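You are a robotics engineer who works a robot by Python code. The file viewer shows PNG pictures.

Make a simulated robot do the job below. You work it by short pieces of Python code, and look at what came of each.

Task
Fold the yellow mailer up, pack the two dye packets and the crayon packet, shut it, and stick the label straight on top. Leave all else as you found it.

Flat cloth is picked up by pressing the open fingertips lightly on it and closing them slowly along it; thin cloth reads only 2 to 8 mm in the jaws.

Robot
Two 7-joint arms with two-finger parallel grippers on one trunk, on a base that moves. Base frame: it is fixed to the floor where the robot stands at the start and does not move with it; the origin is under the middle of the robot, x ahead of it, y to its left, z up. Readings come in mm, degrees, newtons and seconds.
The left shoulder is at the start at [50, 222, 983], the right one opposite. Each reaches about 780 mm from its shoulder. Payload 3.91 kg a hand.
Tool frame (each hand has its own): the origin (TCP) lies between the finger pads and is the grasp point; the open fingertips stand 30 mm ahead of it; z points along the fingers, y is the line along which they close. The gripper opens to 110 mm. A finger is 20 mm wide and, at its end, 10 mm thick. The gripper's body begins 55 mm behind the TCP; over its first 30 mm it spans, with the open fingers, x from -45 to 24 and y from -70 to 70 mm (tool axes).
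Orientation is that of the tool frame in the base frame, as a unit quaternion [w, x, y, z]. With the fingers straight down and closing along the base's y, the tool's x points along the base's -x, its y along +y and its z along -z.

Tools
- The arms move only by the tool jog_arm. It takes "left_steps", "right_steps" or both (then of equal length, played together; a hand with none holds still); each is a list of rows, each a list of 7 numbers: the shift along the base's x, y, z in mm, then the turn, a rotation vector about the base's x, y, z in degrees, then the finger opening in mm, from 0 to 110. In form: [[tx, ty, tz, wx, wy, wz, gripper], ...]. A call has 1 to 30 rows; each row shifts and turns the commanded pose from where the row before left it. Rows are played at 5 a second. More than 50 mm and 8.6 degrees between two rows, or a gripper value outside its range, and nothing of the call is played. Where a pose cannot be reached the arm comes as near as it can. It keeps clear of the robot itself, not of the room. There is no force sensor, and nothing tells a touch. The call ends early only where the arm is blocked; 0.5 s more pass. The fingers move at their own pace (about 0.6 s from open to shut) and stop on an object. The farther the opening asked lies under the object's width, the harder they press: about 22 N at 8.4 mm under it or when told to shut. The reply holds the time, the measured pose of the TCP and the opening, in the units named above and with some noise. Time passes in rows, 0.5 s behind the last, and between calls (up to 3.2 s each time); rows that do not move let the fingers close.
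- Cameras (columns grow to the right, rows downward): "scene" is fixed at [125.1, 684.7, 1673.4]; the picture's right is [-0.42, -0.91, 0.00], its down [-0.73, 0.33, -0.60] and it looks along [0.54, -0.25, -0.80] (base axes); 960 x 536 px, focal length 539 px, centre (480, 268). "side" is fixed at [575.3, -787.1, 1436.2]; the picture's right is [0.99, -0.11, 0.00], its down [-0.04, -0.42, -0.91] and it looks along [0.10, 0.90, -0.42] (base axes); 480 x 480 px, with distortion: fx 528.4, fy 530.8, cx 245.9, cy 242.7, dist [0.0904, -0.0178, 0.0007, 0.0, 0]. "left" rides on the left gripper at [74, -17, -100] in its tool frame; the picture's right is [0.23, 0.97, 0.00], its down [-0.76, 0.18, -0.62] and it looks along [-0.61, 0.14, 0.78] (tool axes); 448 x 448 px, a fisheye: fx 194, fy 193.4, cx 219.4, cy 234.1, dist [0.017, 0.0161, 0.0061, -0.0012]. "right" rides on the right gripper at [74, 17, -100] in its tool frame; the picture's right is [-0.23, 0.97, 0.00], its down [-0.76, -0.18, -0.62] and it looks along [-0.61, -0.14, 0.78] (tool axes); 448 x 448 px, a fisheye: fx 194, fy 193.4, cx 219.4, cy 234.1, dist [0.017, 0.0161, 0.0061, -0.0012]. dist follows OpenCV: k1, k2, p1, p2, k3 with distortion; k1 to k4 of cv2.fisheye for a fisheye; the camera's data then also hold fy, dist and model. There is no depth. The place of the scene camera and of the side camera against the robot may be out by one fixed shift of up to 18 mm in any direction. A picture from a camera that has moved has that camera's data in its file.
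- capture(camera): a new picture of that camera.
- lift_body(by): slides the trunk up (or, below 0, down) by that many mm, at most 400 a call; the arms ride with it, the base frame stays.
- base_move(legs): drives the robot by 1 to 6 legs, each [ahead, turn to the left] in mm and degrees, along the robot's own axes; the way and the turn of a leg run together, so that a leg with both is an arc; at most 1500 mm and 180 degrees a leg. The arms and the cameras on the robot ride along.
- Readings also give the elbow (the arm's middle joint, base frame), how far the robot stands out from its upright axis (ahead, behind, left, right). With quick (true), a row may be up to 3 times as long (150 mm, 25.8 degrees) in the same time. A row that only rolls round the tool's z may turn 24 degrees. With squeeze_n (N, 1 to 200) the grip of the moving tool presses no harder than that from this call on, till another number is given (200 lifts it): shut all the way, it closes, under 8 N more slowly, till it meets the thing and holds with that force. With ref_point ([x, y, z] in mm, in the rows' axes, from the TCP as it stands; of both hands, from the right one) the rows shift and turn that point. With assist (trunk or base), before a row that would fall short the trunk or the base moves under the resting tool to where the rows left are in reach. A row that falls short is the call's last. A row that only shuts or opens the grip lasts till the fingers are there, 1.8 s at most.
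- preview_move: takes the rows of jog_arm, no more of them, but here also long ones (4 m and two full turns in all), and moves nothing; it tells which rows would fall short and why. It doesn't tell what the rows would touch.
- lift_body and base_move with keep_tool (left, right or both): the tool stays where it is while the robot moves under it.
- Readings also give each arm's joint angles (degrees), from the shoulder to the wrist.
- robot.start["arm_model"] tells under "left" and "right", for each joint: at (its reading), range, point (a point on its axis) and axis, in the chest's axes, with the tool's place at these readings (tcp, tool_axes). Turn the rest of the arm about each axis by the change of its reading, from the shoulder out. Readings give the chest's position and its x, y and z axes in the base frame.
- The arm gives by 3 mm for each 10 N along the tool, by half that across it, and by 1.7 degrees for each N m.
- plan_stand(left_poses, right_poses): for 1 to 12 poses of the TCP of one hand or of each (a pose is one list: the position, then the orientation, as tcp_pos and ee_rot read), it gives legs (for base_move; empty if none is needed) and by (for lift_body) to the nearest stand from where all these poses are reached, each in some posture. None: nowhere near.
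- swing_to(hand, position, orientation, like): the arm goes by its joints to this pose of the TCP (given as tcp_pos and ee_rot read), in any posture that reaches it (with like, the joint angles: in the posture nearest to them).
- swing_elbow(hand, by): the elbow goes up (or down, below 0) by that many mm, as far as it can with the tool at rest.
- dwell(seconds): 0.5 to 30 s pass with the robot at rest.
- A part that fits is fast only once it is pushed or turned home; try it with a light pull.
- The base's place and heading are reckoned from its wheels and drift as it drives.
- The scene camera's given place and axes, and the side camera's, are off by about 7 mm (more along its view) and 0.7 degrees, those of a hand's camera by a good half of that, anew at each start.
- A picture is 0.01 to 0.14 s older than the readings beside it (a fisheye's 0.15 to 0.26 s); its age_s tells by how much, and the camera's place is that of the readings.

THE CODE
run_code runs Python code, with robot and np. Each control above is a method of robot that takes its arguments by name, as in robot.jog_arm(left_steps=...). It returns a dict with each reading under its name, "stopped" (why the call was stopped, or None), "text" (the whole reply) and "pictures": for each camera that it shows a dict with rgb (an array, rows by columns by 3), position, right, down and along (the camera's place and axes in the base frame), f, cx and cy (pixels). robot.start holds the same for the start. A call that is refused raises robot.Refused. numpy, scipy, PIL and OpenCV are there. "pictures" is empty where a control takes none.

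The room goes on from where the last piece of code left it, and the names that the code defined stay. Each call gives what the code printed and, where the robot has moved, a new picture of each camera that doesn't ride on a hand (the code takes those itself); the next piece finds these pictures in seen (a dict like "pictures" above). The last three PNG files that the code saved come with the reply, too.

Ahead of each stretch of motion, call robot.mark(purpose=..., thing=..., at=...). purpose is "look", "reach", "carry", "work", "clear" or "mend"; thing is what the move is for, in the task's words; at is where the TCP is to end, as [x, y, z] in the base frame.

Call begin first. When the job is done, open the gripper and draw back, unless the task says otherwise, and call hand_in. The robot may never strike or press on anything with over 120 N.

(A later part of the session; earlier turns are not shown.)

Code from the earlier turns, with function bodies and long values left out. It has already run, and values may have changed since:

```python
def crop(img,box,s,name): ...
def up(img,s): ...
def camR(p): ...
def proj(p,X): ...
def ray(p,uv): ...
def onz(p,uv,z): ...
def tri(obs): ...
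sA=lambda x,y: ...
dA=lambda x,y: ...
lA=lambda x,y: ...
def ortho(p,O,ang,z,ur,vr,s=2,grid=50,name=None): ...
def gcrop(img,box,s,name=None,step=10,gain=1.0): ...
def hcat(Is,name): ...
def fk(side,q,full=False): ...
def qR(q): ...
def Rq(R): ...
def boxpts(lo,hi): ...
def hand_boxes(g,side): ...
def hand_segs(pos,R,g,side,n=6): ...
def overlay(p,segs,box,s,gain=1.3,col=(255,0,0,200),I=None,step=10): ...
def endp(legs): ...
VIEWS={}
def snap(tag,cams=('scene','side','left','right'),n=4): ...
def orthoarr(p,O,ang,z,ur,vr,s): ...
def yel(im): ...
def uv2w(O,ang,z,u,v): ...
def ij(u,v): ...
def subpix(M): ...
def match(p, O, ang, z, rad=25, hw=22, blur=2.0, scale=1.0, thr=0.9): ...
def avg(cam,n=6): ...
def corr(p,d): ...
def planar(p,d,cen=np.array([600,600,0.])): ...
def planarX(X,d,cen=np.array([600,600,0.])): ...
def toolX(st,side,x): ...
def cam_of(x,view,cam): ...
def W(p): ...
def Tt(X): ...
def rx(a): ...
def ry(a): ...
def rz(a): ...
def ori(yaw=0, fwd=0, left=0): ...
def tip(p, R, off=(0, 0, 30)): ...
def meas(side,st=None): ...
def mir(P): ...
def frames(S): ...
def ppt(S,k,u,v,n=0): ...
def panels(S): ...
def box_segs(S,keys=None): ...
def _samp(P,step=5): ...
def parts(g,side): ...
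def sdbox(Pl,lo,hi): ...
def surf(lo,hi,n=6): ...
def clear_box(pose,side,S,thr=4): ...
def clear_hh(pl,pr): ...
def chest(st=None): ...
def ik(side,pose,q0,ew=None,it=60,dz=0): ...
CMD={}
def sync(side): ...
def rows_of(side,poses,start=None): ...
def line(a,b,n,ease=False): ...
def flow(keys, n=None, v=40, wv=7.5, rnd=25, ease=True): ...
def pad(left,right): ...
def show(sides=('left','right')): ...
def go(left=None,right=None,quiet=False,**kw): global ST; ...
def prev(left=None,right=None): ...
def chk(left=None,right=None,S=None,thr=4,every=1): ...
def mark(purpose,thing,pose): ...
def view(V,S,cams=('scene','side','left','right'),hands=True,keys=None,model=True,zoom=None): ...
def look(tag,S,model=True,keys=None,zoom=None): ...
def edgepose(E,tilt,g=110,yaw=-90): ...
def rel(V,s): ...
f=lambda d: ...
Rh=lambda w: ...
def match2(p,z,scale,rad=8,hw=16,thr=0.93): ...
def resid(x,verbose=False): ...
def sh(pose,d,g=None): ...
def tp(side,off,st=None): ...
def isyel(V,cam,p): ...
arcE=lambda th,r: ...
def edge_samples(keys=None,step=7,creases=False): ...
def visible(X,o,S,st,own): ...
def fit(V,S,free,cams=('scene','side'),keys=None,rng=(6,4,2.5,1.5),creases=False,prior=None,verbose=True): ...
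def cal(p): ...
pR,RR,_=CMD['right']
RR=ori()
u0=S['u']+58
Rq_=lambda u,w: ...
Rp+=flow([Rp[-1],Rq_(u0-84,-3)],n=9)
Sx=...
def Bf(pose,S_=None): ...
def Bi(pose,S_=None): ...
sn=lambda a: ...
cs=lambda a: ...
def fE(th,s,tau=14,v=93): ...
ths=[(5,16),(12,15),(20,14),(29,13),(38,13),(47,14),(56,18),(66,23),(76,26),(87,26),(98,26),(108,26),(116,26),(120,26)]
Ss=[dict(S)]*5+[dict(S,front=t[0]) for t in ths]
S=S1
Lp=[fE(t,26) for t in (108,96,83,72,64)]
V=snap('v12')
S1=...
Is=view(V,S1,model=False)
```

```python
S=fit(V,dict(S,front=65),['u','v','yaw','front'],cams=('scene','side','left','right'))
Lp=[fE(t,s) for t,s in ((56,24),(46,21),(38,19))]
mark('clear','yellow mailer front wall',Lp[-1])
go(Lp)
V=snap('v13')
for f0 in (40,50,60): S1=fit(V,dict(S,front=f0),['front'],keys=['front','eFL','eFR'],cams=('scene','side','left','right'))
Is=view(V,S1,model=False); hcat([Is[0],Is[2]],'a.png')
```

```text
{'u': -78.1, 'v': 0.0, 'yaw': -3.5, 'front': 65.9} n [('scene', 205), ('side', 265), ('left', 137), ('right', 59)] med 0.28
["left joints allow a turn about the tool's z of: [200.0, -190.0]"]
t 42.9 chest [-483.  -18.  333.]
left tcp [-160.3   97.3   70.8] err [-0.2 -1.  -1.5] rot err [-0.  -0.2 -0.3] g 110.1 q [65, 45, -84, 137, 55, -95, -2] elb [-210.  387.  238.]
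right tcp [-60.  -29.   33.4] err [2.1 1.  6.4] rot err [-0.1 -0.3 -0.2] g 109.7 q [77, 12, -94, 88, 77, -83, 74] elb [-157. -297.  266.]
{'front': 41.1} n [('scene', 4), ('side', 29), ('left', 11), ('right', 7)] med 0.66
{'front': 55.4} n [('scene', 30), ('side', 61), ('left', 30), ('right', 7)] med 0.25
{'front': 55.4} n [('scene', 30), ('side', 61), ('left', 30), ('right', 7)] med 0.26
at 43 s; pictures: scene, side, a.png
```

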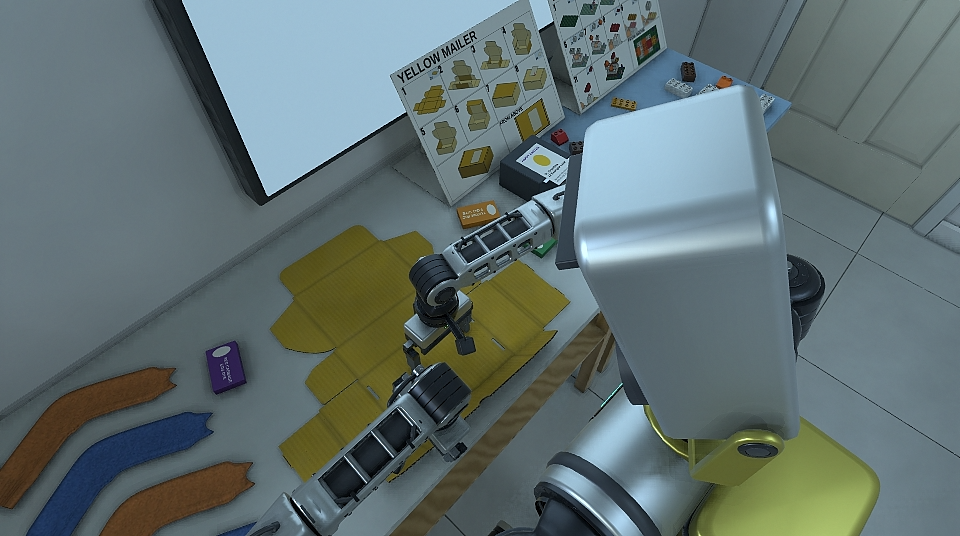

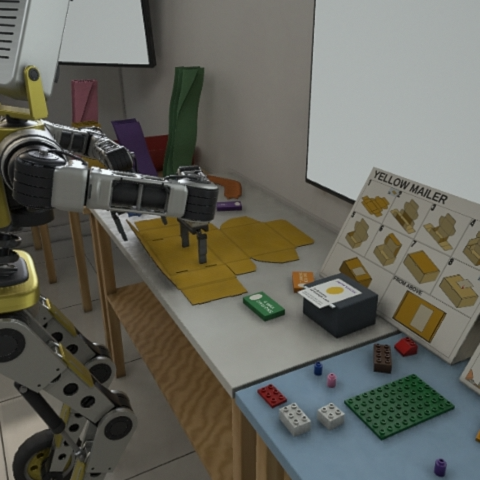

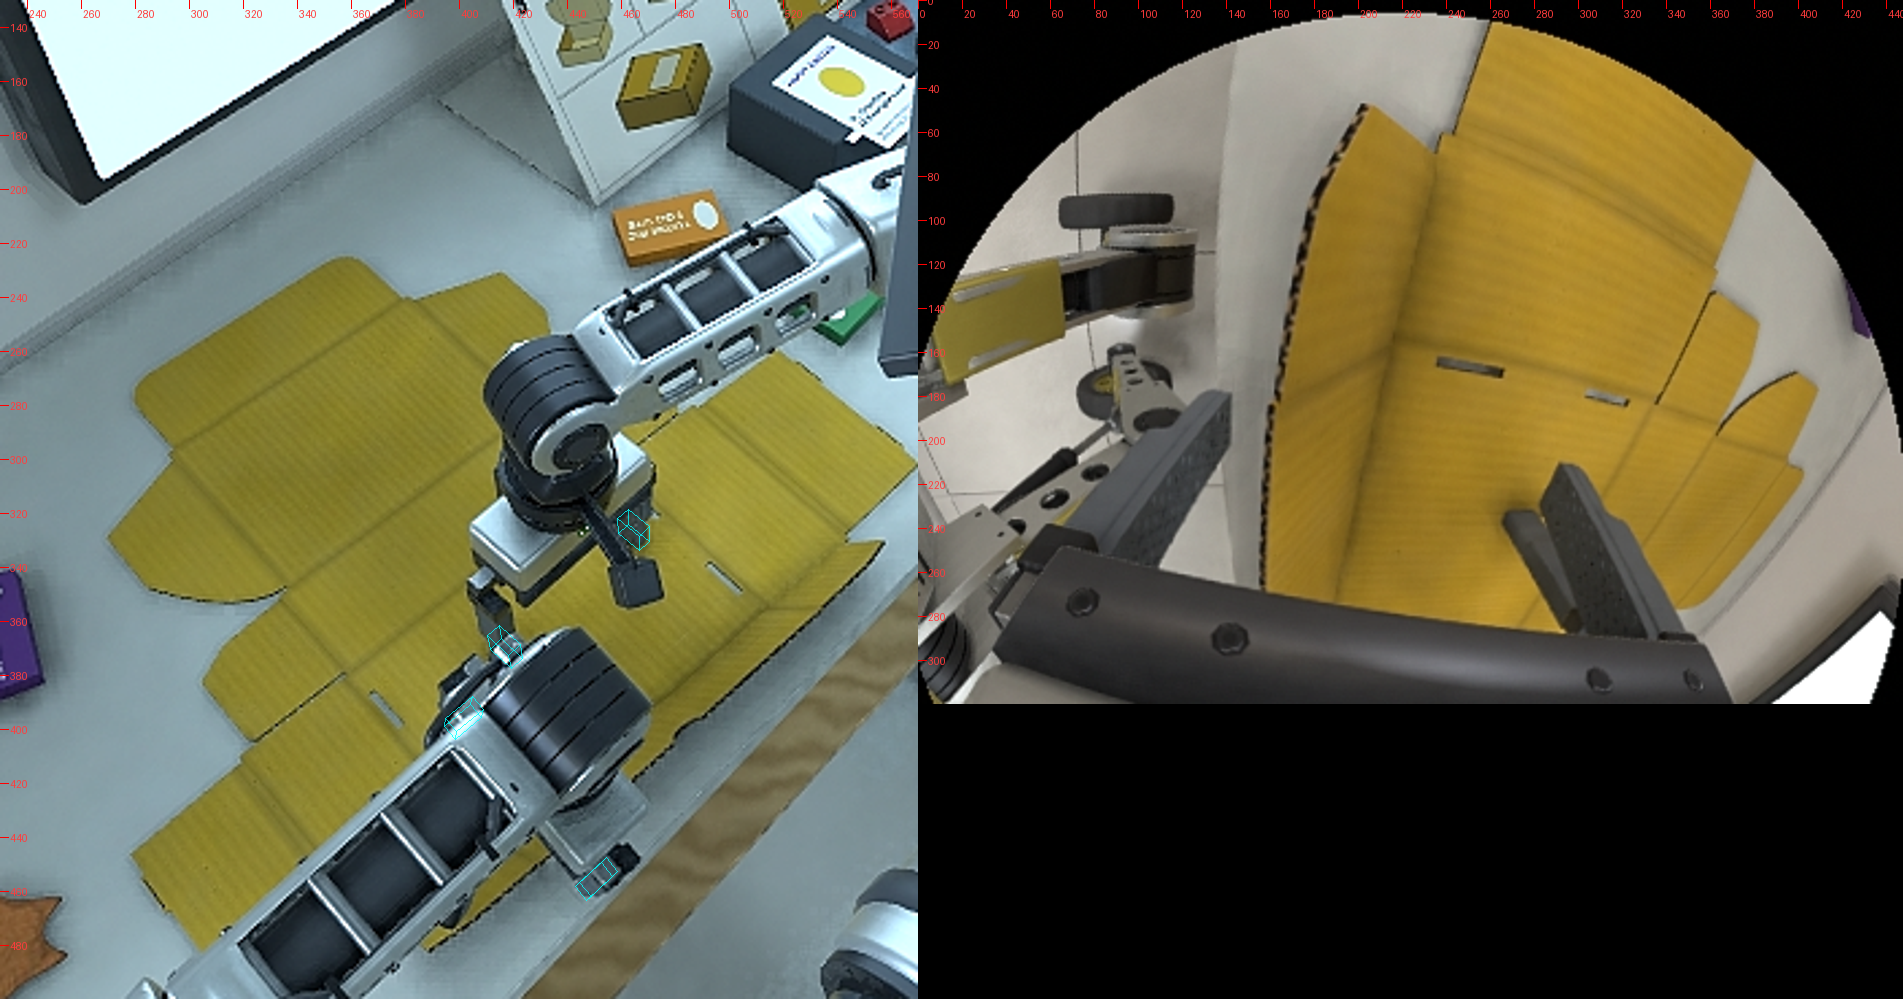

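```python
S['front']=55
ths=[(52,22),(66,25),(82,26),(98,26),(114,26),(129,25),(142,24),(153,23),(160,22),(163,22)]
Lp=[fE(*t) for t in ths]
chk(Lp,None,[dict(S,front=t[0]) for t in ths],every=3)
mark('work','yellow mailer front wall',Lp[-1])
if go(Lp+[Lp[-1]]*2):
    V=snap('v14'); S1=fit(V,dict(S,front=160),['u','v','yaw','front'],cams=('scene','side','left','right'))
    Lp=[fE(t,26) for t in (154,138,120,102,86,76,72)]
    mark('clear','yellow mailer front wall',Lp[-1])
    go(Lp)
    V=snap('v15')
    for f0 in (75,85,95,105): S2=fit(V,dict(S1,front=f0),['front'],keys=['front','eFL','eFR'],cams=('scene','side','left','right'))
    Is=view(V,S1,model=False); hcat([Is[0],Is[2]],'a.png')
    Is=view(VIEWS['v14'],S1,model=False); hcat([Is[1],Is[2]],'b.png')
```

```text
left 10 rows; max step 19.0 0.0
0 (41.5, 'fin+/fin+') ('L', {'tip-/front': 2.0, 'fin-/front': 0.4}) 
3 (33.8, 'side/wrist') ('L', {'tip-/front': 0.8}) 
6 (20.8, 'side/body') ('L', {'tip-/front': 0.8}) 
9 (17.6, 'side/body') ('L', {'tip-/front': 0.7}) 
["left joints allow a turn about the tool's z of: [160.0, -150.0]"]
t 45.7 chest [-485.  -16.  333.]
left tcp [-53.8  91.4  68.6] err [-4.3 -0.1  7.3] rot err [ 0.1  2.4 -0.5] g 110.1 q [68, 39, -80, 112, 62, -89, -20] elb [-187.  368.  244.]
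right tcp [-60.7 -29.5  33.8] err [1.3 0.5 6.8] rot err [-0.1 -0.4 -0.3] g 109.9 q [76, 12, -94, 88, 77, -83, 74] elb [-157. -297.  266.]
{'u': -76.5, 'v': 0.5, 'yaw': -4.4, 'front': 149.5} n [('scene', 157), ('side', 244), ('left', 120), ('right', 86)] med 0.32
["left joints allow a turn about the tool's z of: [170.0, -190.0]"]
t 48.0 chest [-483.  -16.  332.]
left tcp [-122.4   96.1   91.6] err [-0.8  0.2 -0.7] rot err [-0.  -0.1  0.2] g 110.1 q [68, 44, -80, 130, 61, -94, -8] elb [-201.  386.  252.]
right tcp [-60.6 -29.5  33.8] err [1.4 0.5 6.8] rot err [-0.  -0.2 -0.1] g 109.9 q [77, 13, -94, 88, 77, -83, 74] elb [-157. -297.  266.]
{'front': 76.1} n [('scene', 12), ('side', 24), ('left', 13), ('right', 9)] med 0.55
{'front': 81.8} n [('scene', 21), ('side', 35), ('left', 12), ('right', 9)] med 0.52
{'front': 95.2} n [('scene', 6), ('side', 16), ('left', 0), ('right', 4)] med 1.0
{'front': 107.3} n [('scene', 7), ('side', 9), ('left', 1), ('right', 0)] med 0.98
at 48 s; pictures: scene, side, a.png, b.png
```

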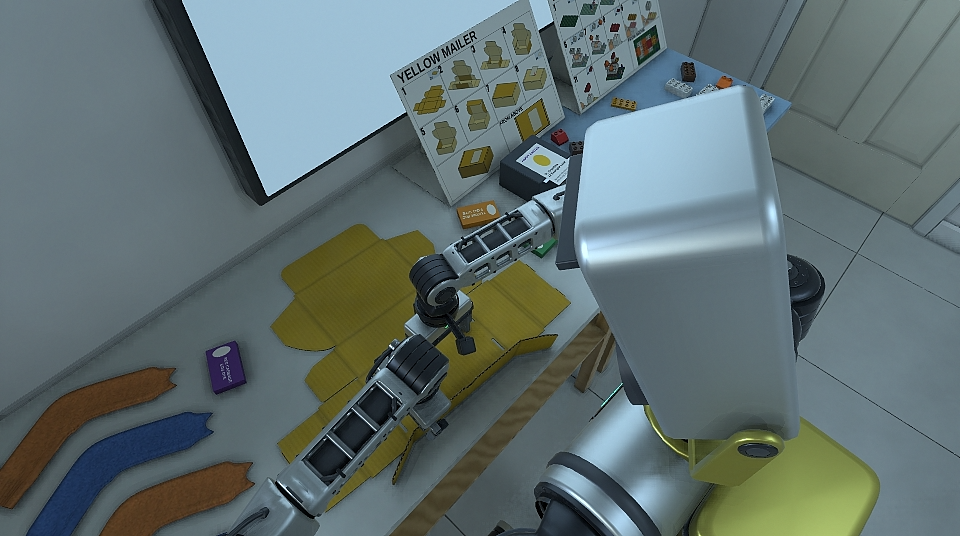

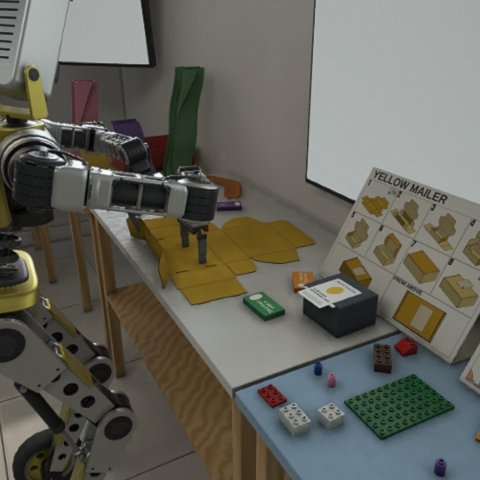

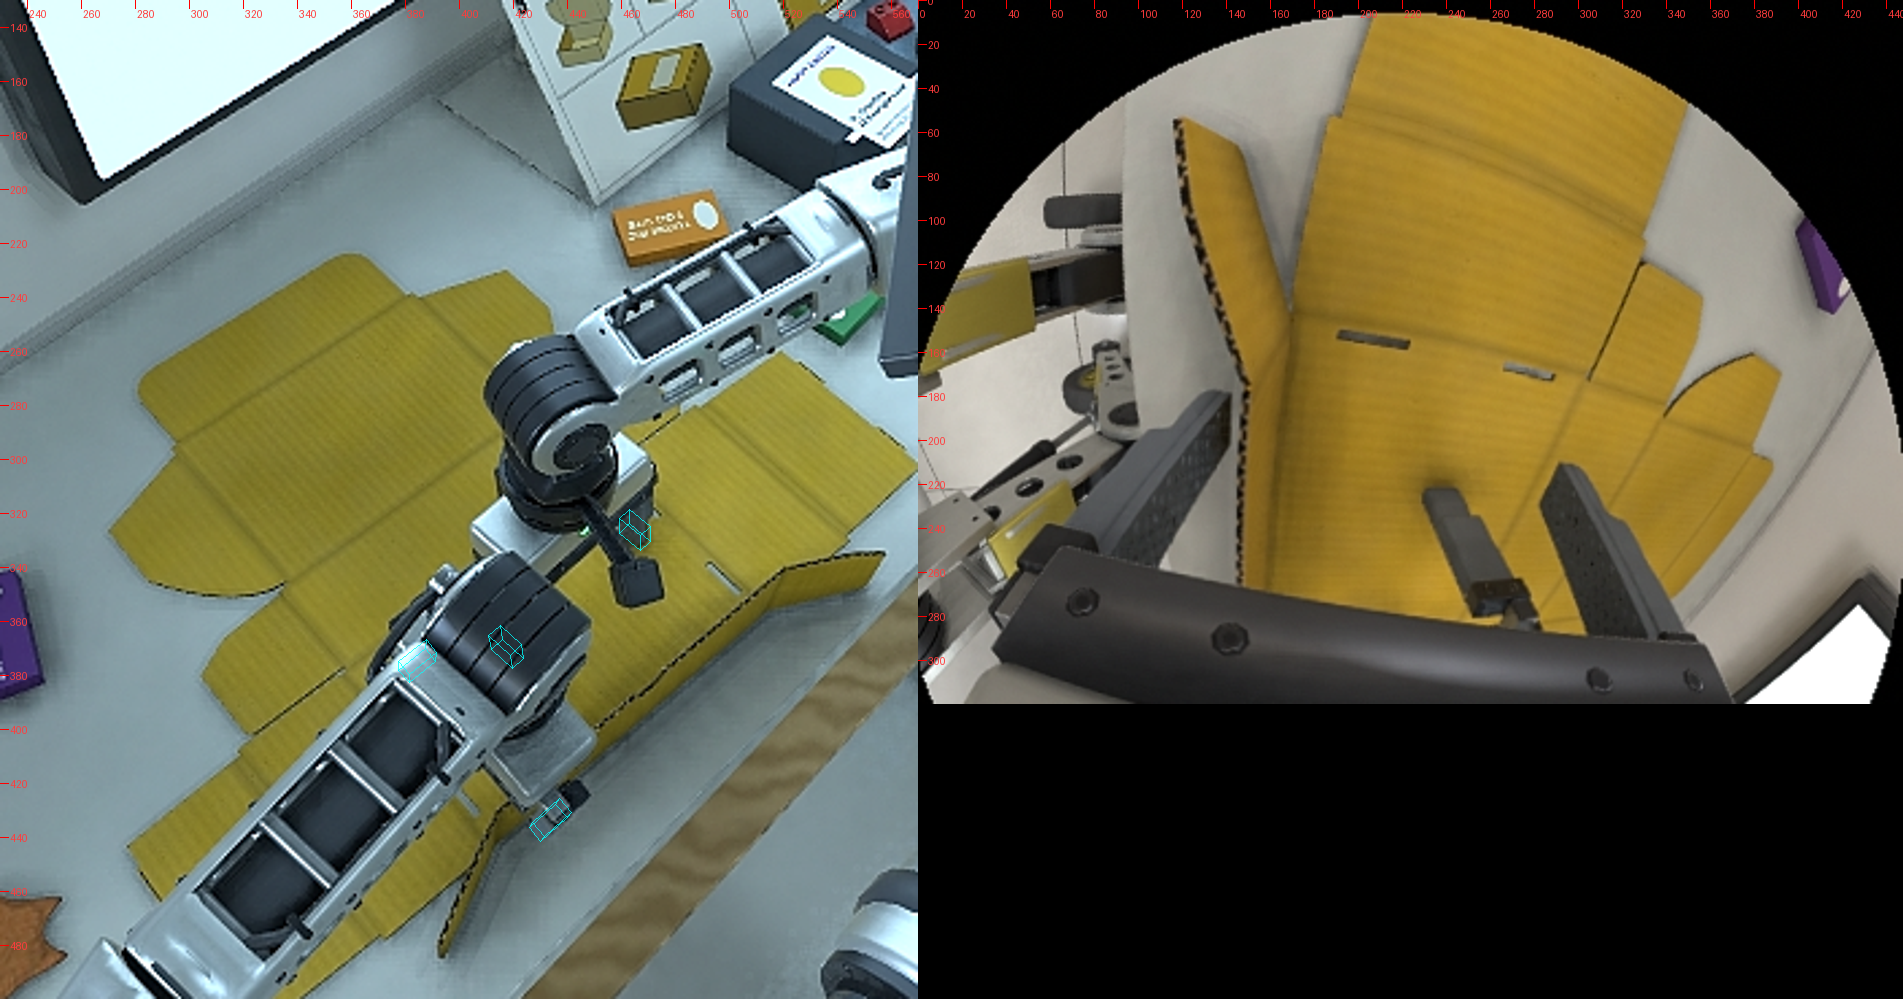

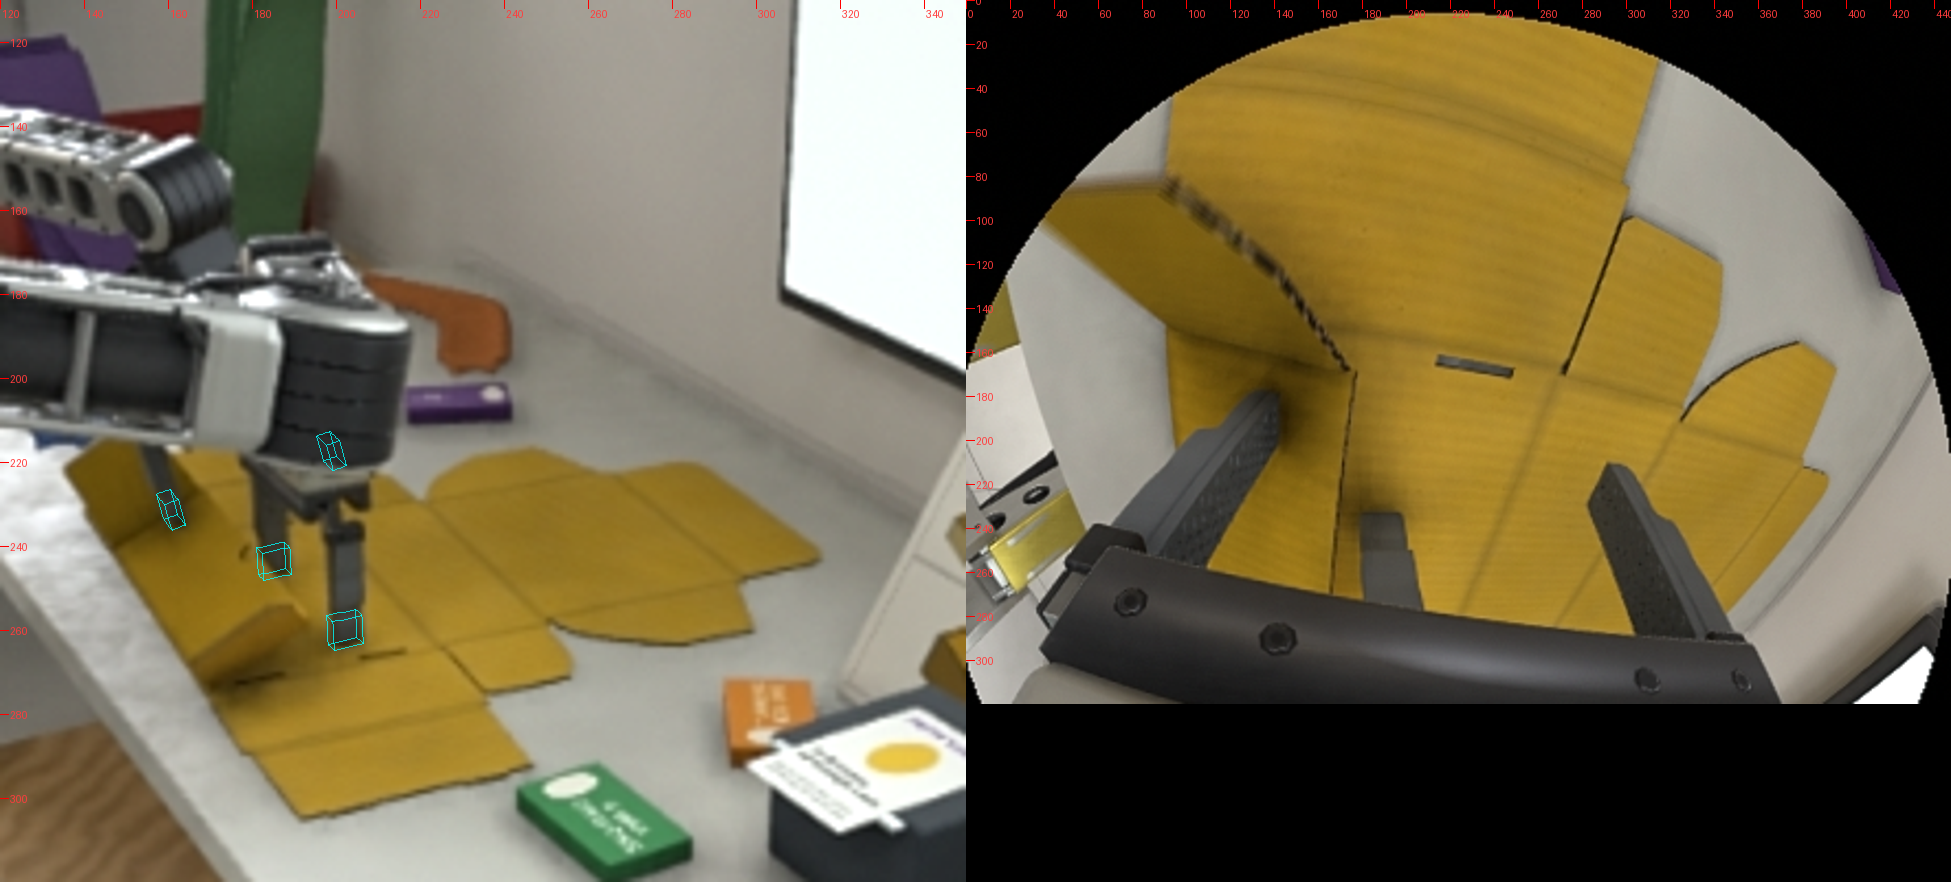

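```python
ALL=('scene','side','left','right')
S2=fit(V,dict(S1,front=80,eFL=-22,eFR=-22),['front','eFL','eFR'],keys=['front','eFL','eFR'],cams=ALL)
S=fit(V,S2,['u','v','yaw','front','eFL','eFR'],cams=ALL)
S14=fit(VIEWS['v14'],dict(S,front=150,eFL=-55,eFR=-55),['front','eFL','eFR'],keys=['front','eFL','eFR'],cams=ALL,rng=(10,6,4,2))
Is=view(V,S); hcat([Is[0],Is[2]],'a.png')
Is=view(VIEWS['v14'],S14); hcat([Is[0],Is[2]],'b.png');  hcat([Is[1],Is[3]],'c.png')
```

```text
{'front': 81.5, 'eFL': -27.2, 'eFR': -26.9} n [('scene', 61), ('side', 62), ('left', 10)] med 0.29
{'u': -77.0, 'v': 0.6, 'yaw': -4.4, 'front': 81.8, 'eFL': -27.1, 'eFR': -26.5} n [('scene', 218), ('side', 260), ('left', 120), ('right', 66)] med 0.45
{'front': 151.0, 'eFL': -50.5, 'eFR': -48.4} n [('scene', 46), ('side', 57), ('left', 30), ('right', 38)] med 0.54
at 48 s; pictures: a.png, b.png, c.png
```

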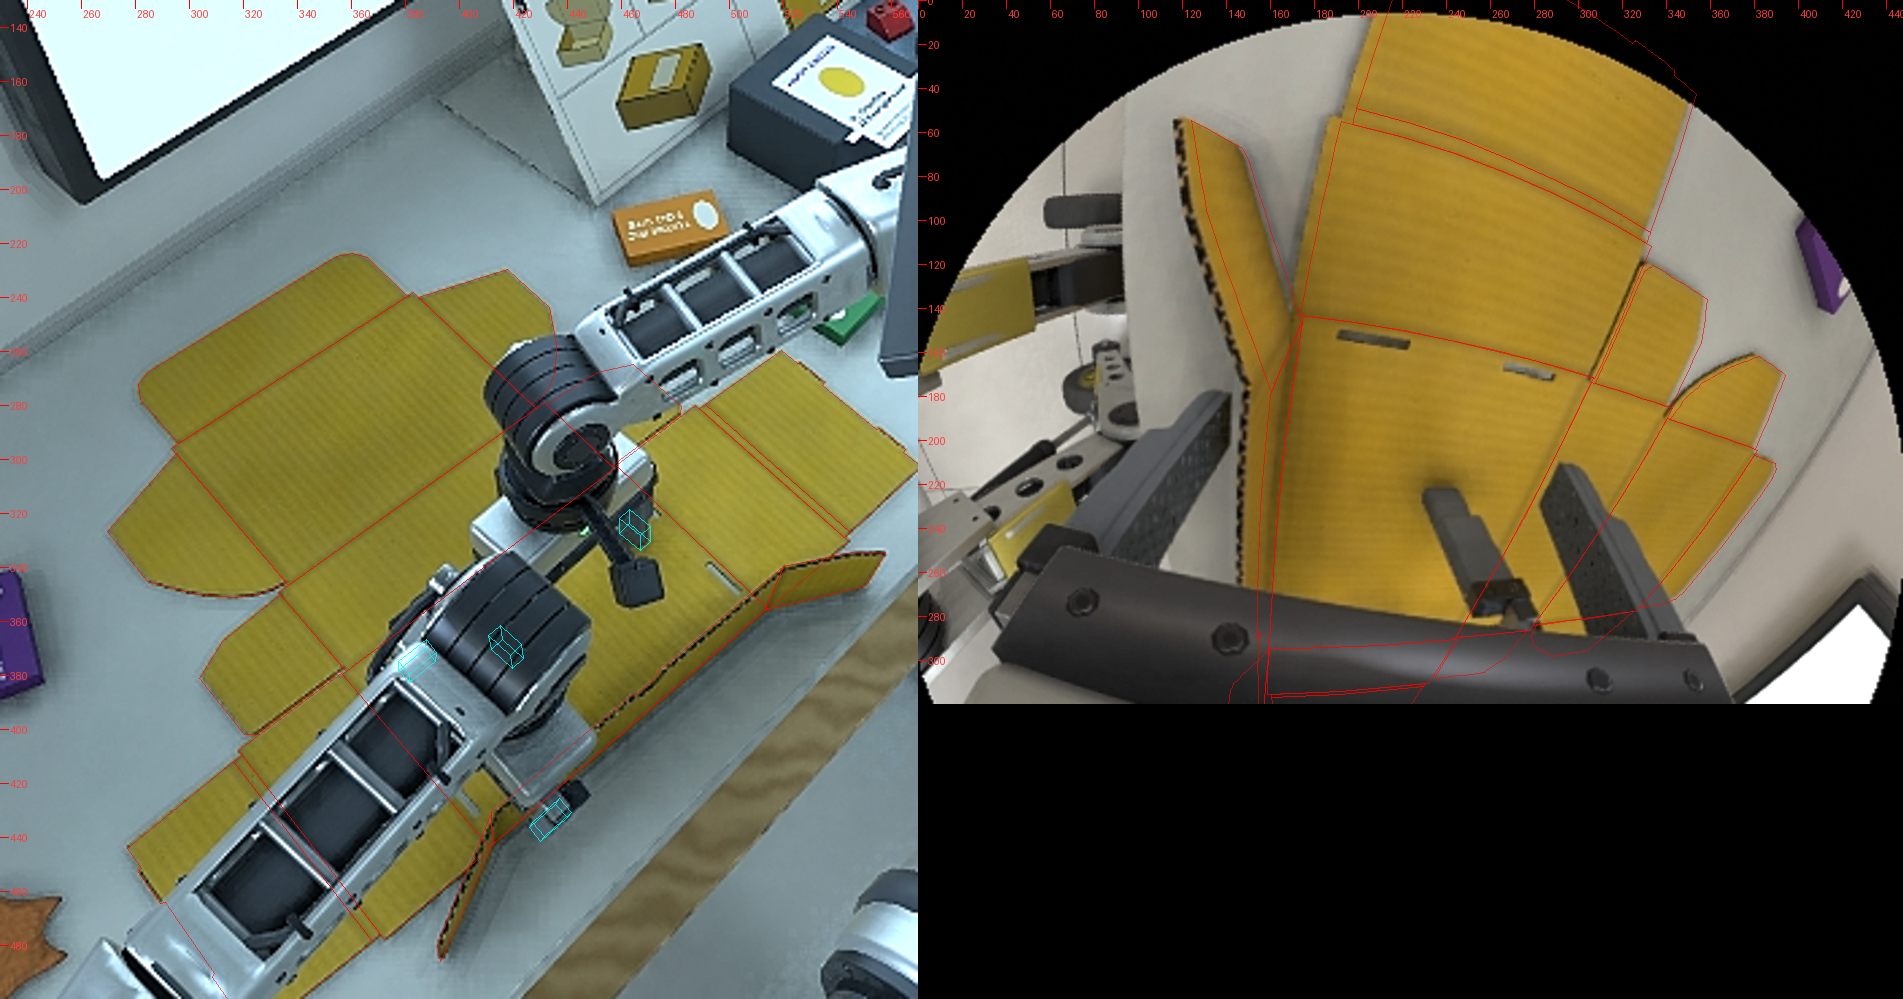

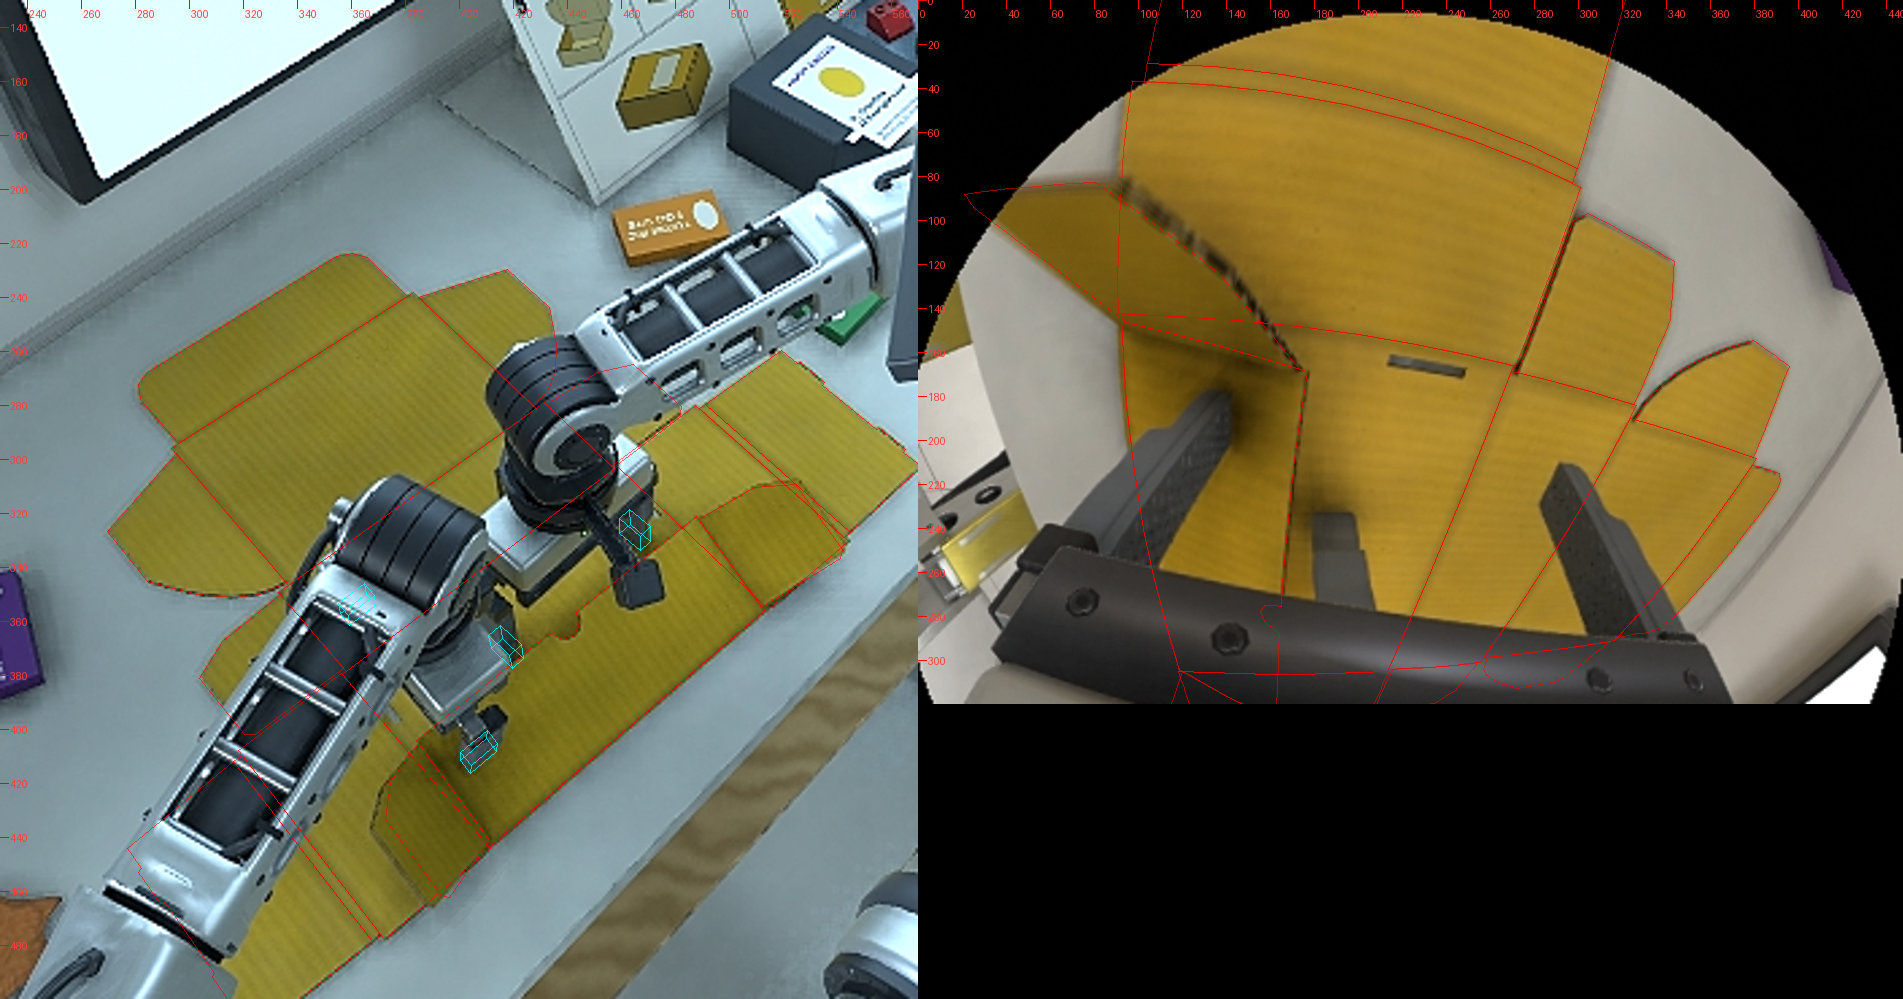

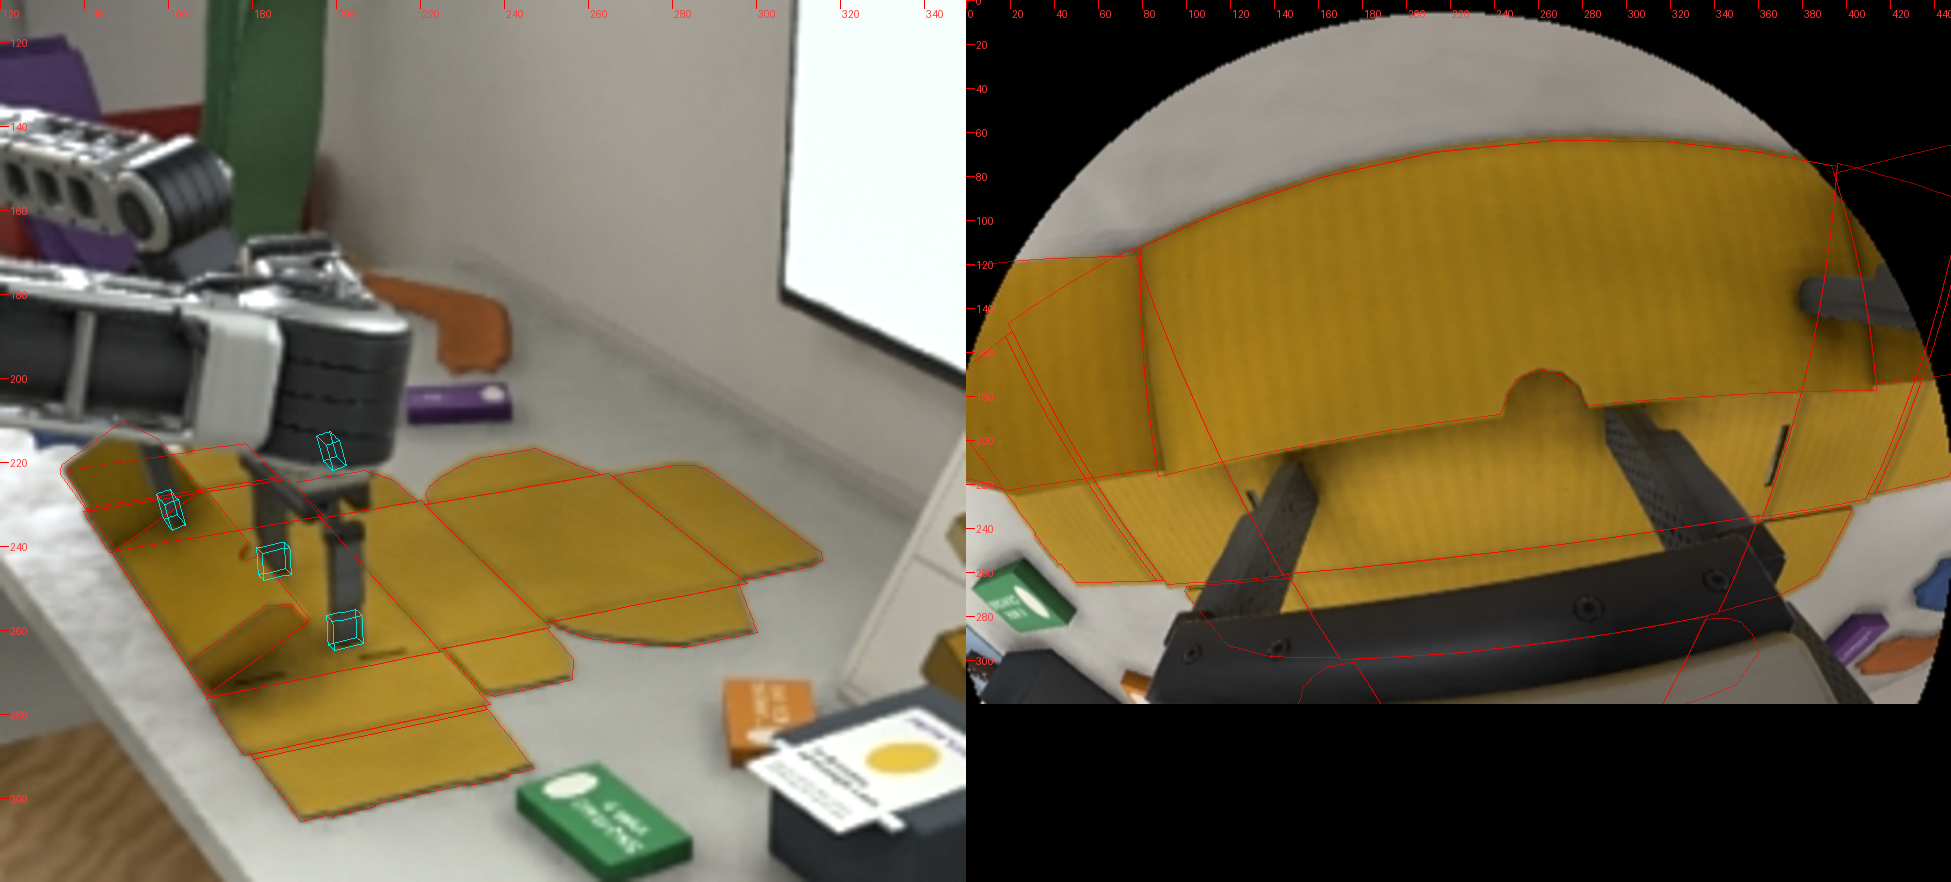

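```python
def touch(Sx,k,q,R,g,finger,sidesign=-1,side='left',use=('tip','fin'),zmax=None,gap=0):
    # pose whose finger touches panel k (on its outer face: sidesign -1) with the fingertip centre beside panel point q
    Rk,tk=frames(Sx)[k]; n=Rk[:,2]*sidesign; X=Rk@np.array([q[0],q[1],0.])+tk
    sg=1 if finger=='+' else -1
    c_=np.array([0,sg*(g/2+5),30.]); pts=[]
    for u_ in use:
        lo,hi=parts(g,side)[u_+finger]; lo=list(lo)
        if u_=='fin': lo[2]=-25 if zmax is None else zmax
        pts.append(boxpts(lo,hi))
    d=((np.vstack(pts)-c_)@R.T@n).min()
    return (X+n*(1.3+gap-d)-R@c_,R,g)
def earL(phi,fr,g,r=52,h=17):
    Sx=dict(S,front=fr,eFL=phi); return touch(Sx,'eFL',(-76.3-h,115.8+r),rz(S['yaw'])@ori(-90),g,'-'),Sx
seq=[(-20,83,110),(-2,87,110),(18,89,110),(38,90,110),(58,90,110),(78,89,110),(98,86,85),(118,83,55),(135,80,28),(148,78,10),(156,77,6),(158,77,6)]
PS=[earL(*t) for t in seq]
p0=earL(-27,81.5,110)[0]; p0=sh(p0,(-7,0,0))
Lp=flow([CMD['left'],sh(p0,(-6,-22,12)),p0],n=6,rnd=15)+[a for a,b in PS]
Ss=[S]*6+[b for a,b in PS]
chk(Lp,None,Ss); prev(Lp)
```

```text
left 18 rows; max step 26.0 4.0
0 (41.8, 'side/body') ('L', {}) 
1 (46.8, 'side/body') ('L', {}) 
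2 (56.2, 'side/body') ('L', {}) 
3 (67.8, 'side/body') ('L', {}) 
4 (74.6, 'side/fin+') ('L', {}) 
5 (78.7, 'side/fin+') ('L', {}) 
6 (79.2, 'side/fin+') ('L', {'fin-/eFL': 1.2}) 
7 (84.9, 'side/fin+') ('L', {'tip-/eFL': 2.5, 'fin-/eFL': 0.9}) 
8 (84.8, 'side/fin+') ('L', {'tip-/eFL': 1.8, 'fin-/eFL': 0.7}) 
9 (80.7, 'side/fin+') ('L', {'tip-/eFL': 2.4, 'fin-/eFL': 0.9}) 
10 (71.9, 'side/fin+') ('L', {'tip-/eFL': 2.0, 'fin-/eFL': 0.6}) 
11 (58.5, 'side/fin+') ('L', {'tip-/eFL': 2.2, 'fin-/eFL': 0.6}) 
12 (45.2, 'side/fin+') ('L', {'tip-/eFL': 2.9, 'fin-/eFL': 0.7}) 
13 (29.7, 'side/body') ('L', {'fin-/eFL': 0.7}) 
14 (15.6, 'side/body') ('L', {'tip-/eFL': 3.7, 'fin-/eFL': 0.8}) 
15 (6.2, 'side/body') ('L', {'tip-/eFL': 3.6, 'fin-/eFL': 1.5}) 
16 (1.4, 'side/body') ('L', {'tip-/eFL': 2.9, 'fin-/eFL': 0.9}) 
17 (1.8, 'side/body') ('L', {'tip-/eFL': 2.9, 'fin-/eFL': 0.9}) 
every row is in reach
at 48 s; pictures: scene, side
```

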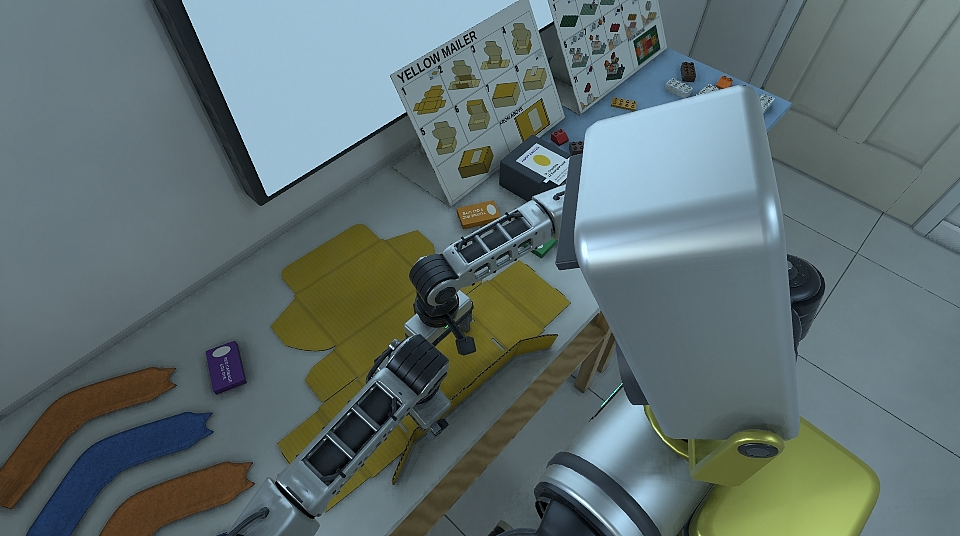

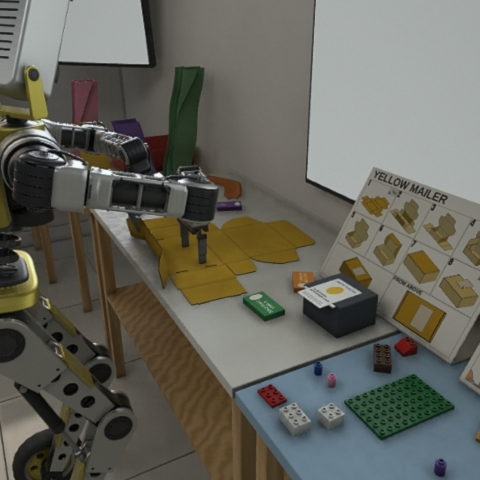

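```python
def earL(phi,fr,g,lean=0,r=50,h=17):
    Sx=dict(S,front=fr,eFL=phi); return touch(Sx,'eFL',(-76.3-h,115.8+r),rz(S['yaw'])@ori(-90,0,-lean),g,'-'),Sx
seq=[(-20,83,110,0),(-2,87,110,0),(18,89,110,0),(38,90,110,0),(58,90,110,0),(78,89,110,2),(98,86,85,5),(118,83,55,9),(135,80,28,12),(148,78,10,14),(156,77,6,14),(158,77,6,14)]
PS=[earL(*t) for t in seq]
Lp=flow([CMD['left'],sh(p0,(-6,-22,12)),p0],n=6,rnd=15)+[a for a,b in PS]
Ss=[S]*6+[b for a,b in PS]
print([clear_hh(p,CMD['right']) for p in Lp[-5:]])
mark('work','yellow mailer left front ear',Lp[-1])
if go(Lp):
    V=snap('v16'); S1=fit(V,Ss[-1],['u','v','yaw','front','eFL'],cams=ALL)
    Is=view(V,S1); hcat(Is[:2],'a.png'); hcat(Is[2:],'b.png')
```

```text
[(42.4, 'side/body'), (34.2, 'side/body'), (29.2, 'side/body'), (25.0, 'side/body'), (24.2, 'side/body')]
["left joints allow a turn about the tool's z of: [150.0, -200.0]"]
t 52.2 chest [-484.  -16.  334.]
left tcp [-117.8   83.    53.8] err [-1.3 -0.9  0.7] rot err [-0.1 -0.2  0.2] g 6.9 q [61, 47, -76, 119, 74, -80, -23] elb [-220.  395.  232.]
right tcp [-60.6 -29.5  33.8] err [1.4 0.5 6.8] rot err [-0.  -0.2 -0.1] g 110.0 q [76, 12, -94, 88, 77, -83, 74] elb [-160. -297.  264.]
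{'u': -76.9, 'v': 0.6, 'yaw': -4.4, 'front': 79.0, 'eFL': 156.9} n [('scene', 183), ('side', 268), ('left', 61), ('right', 72)] med 0.31
at 52 s; pictures: scene, side, a.png, b.png
```

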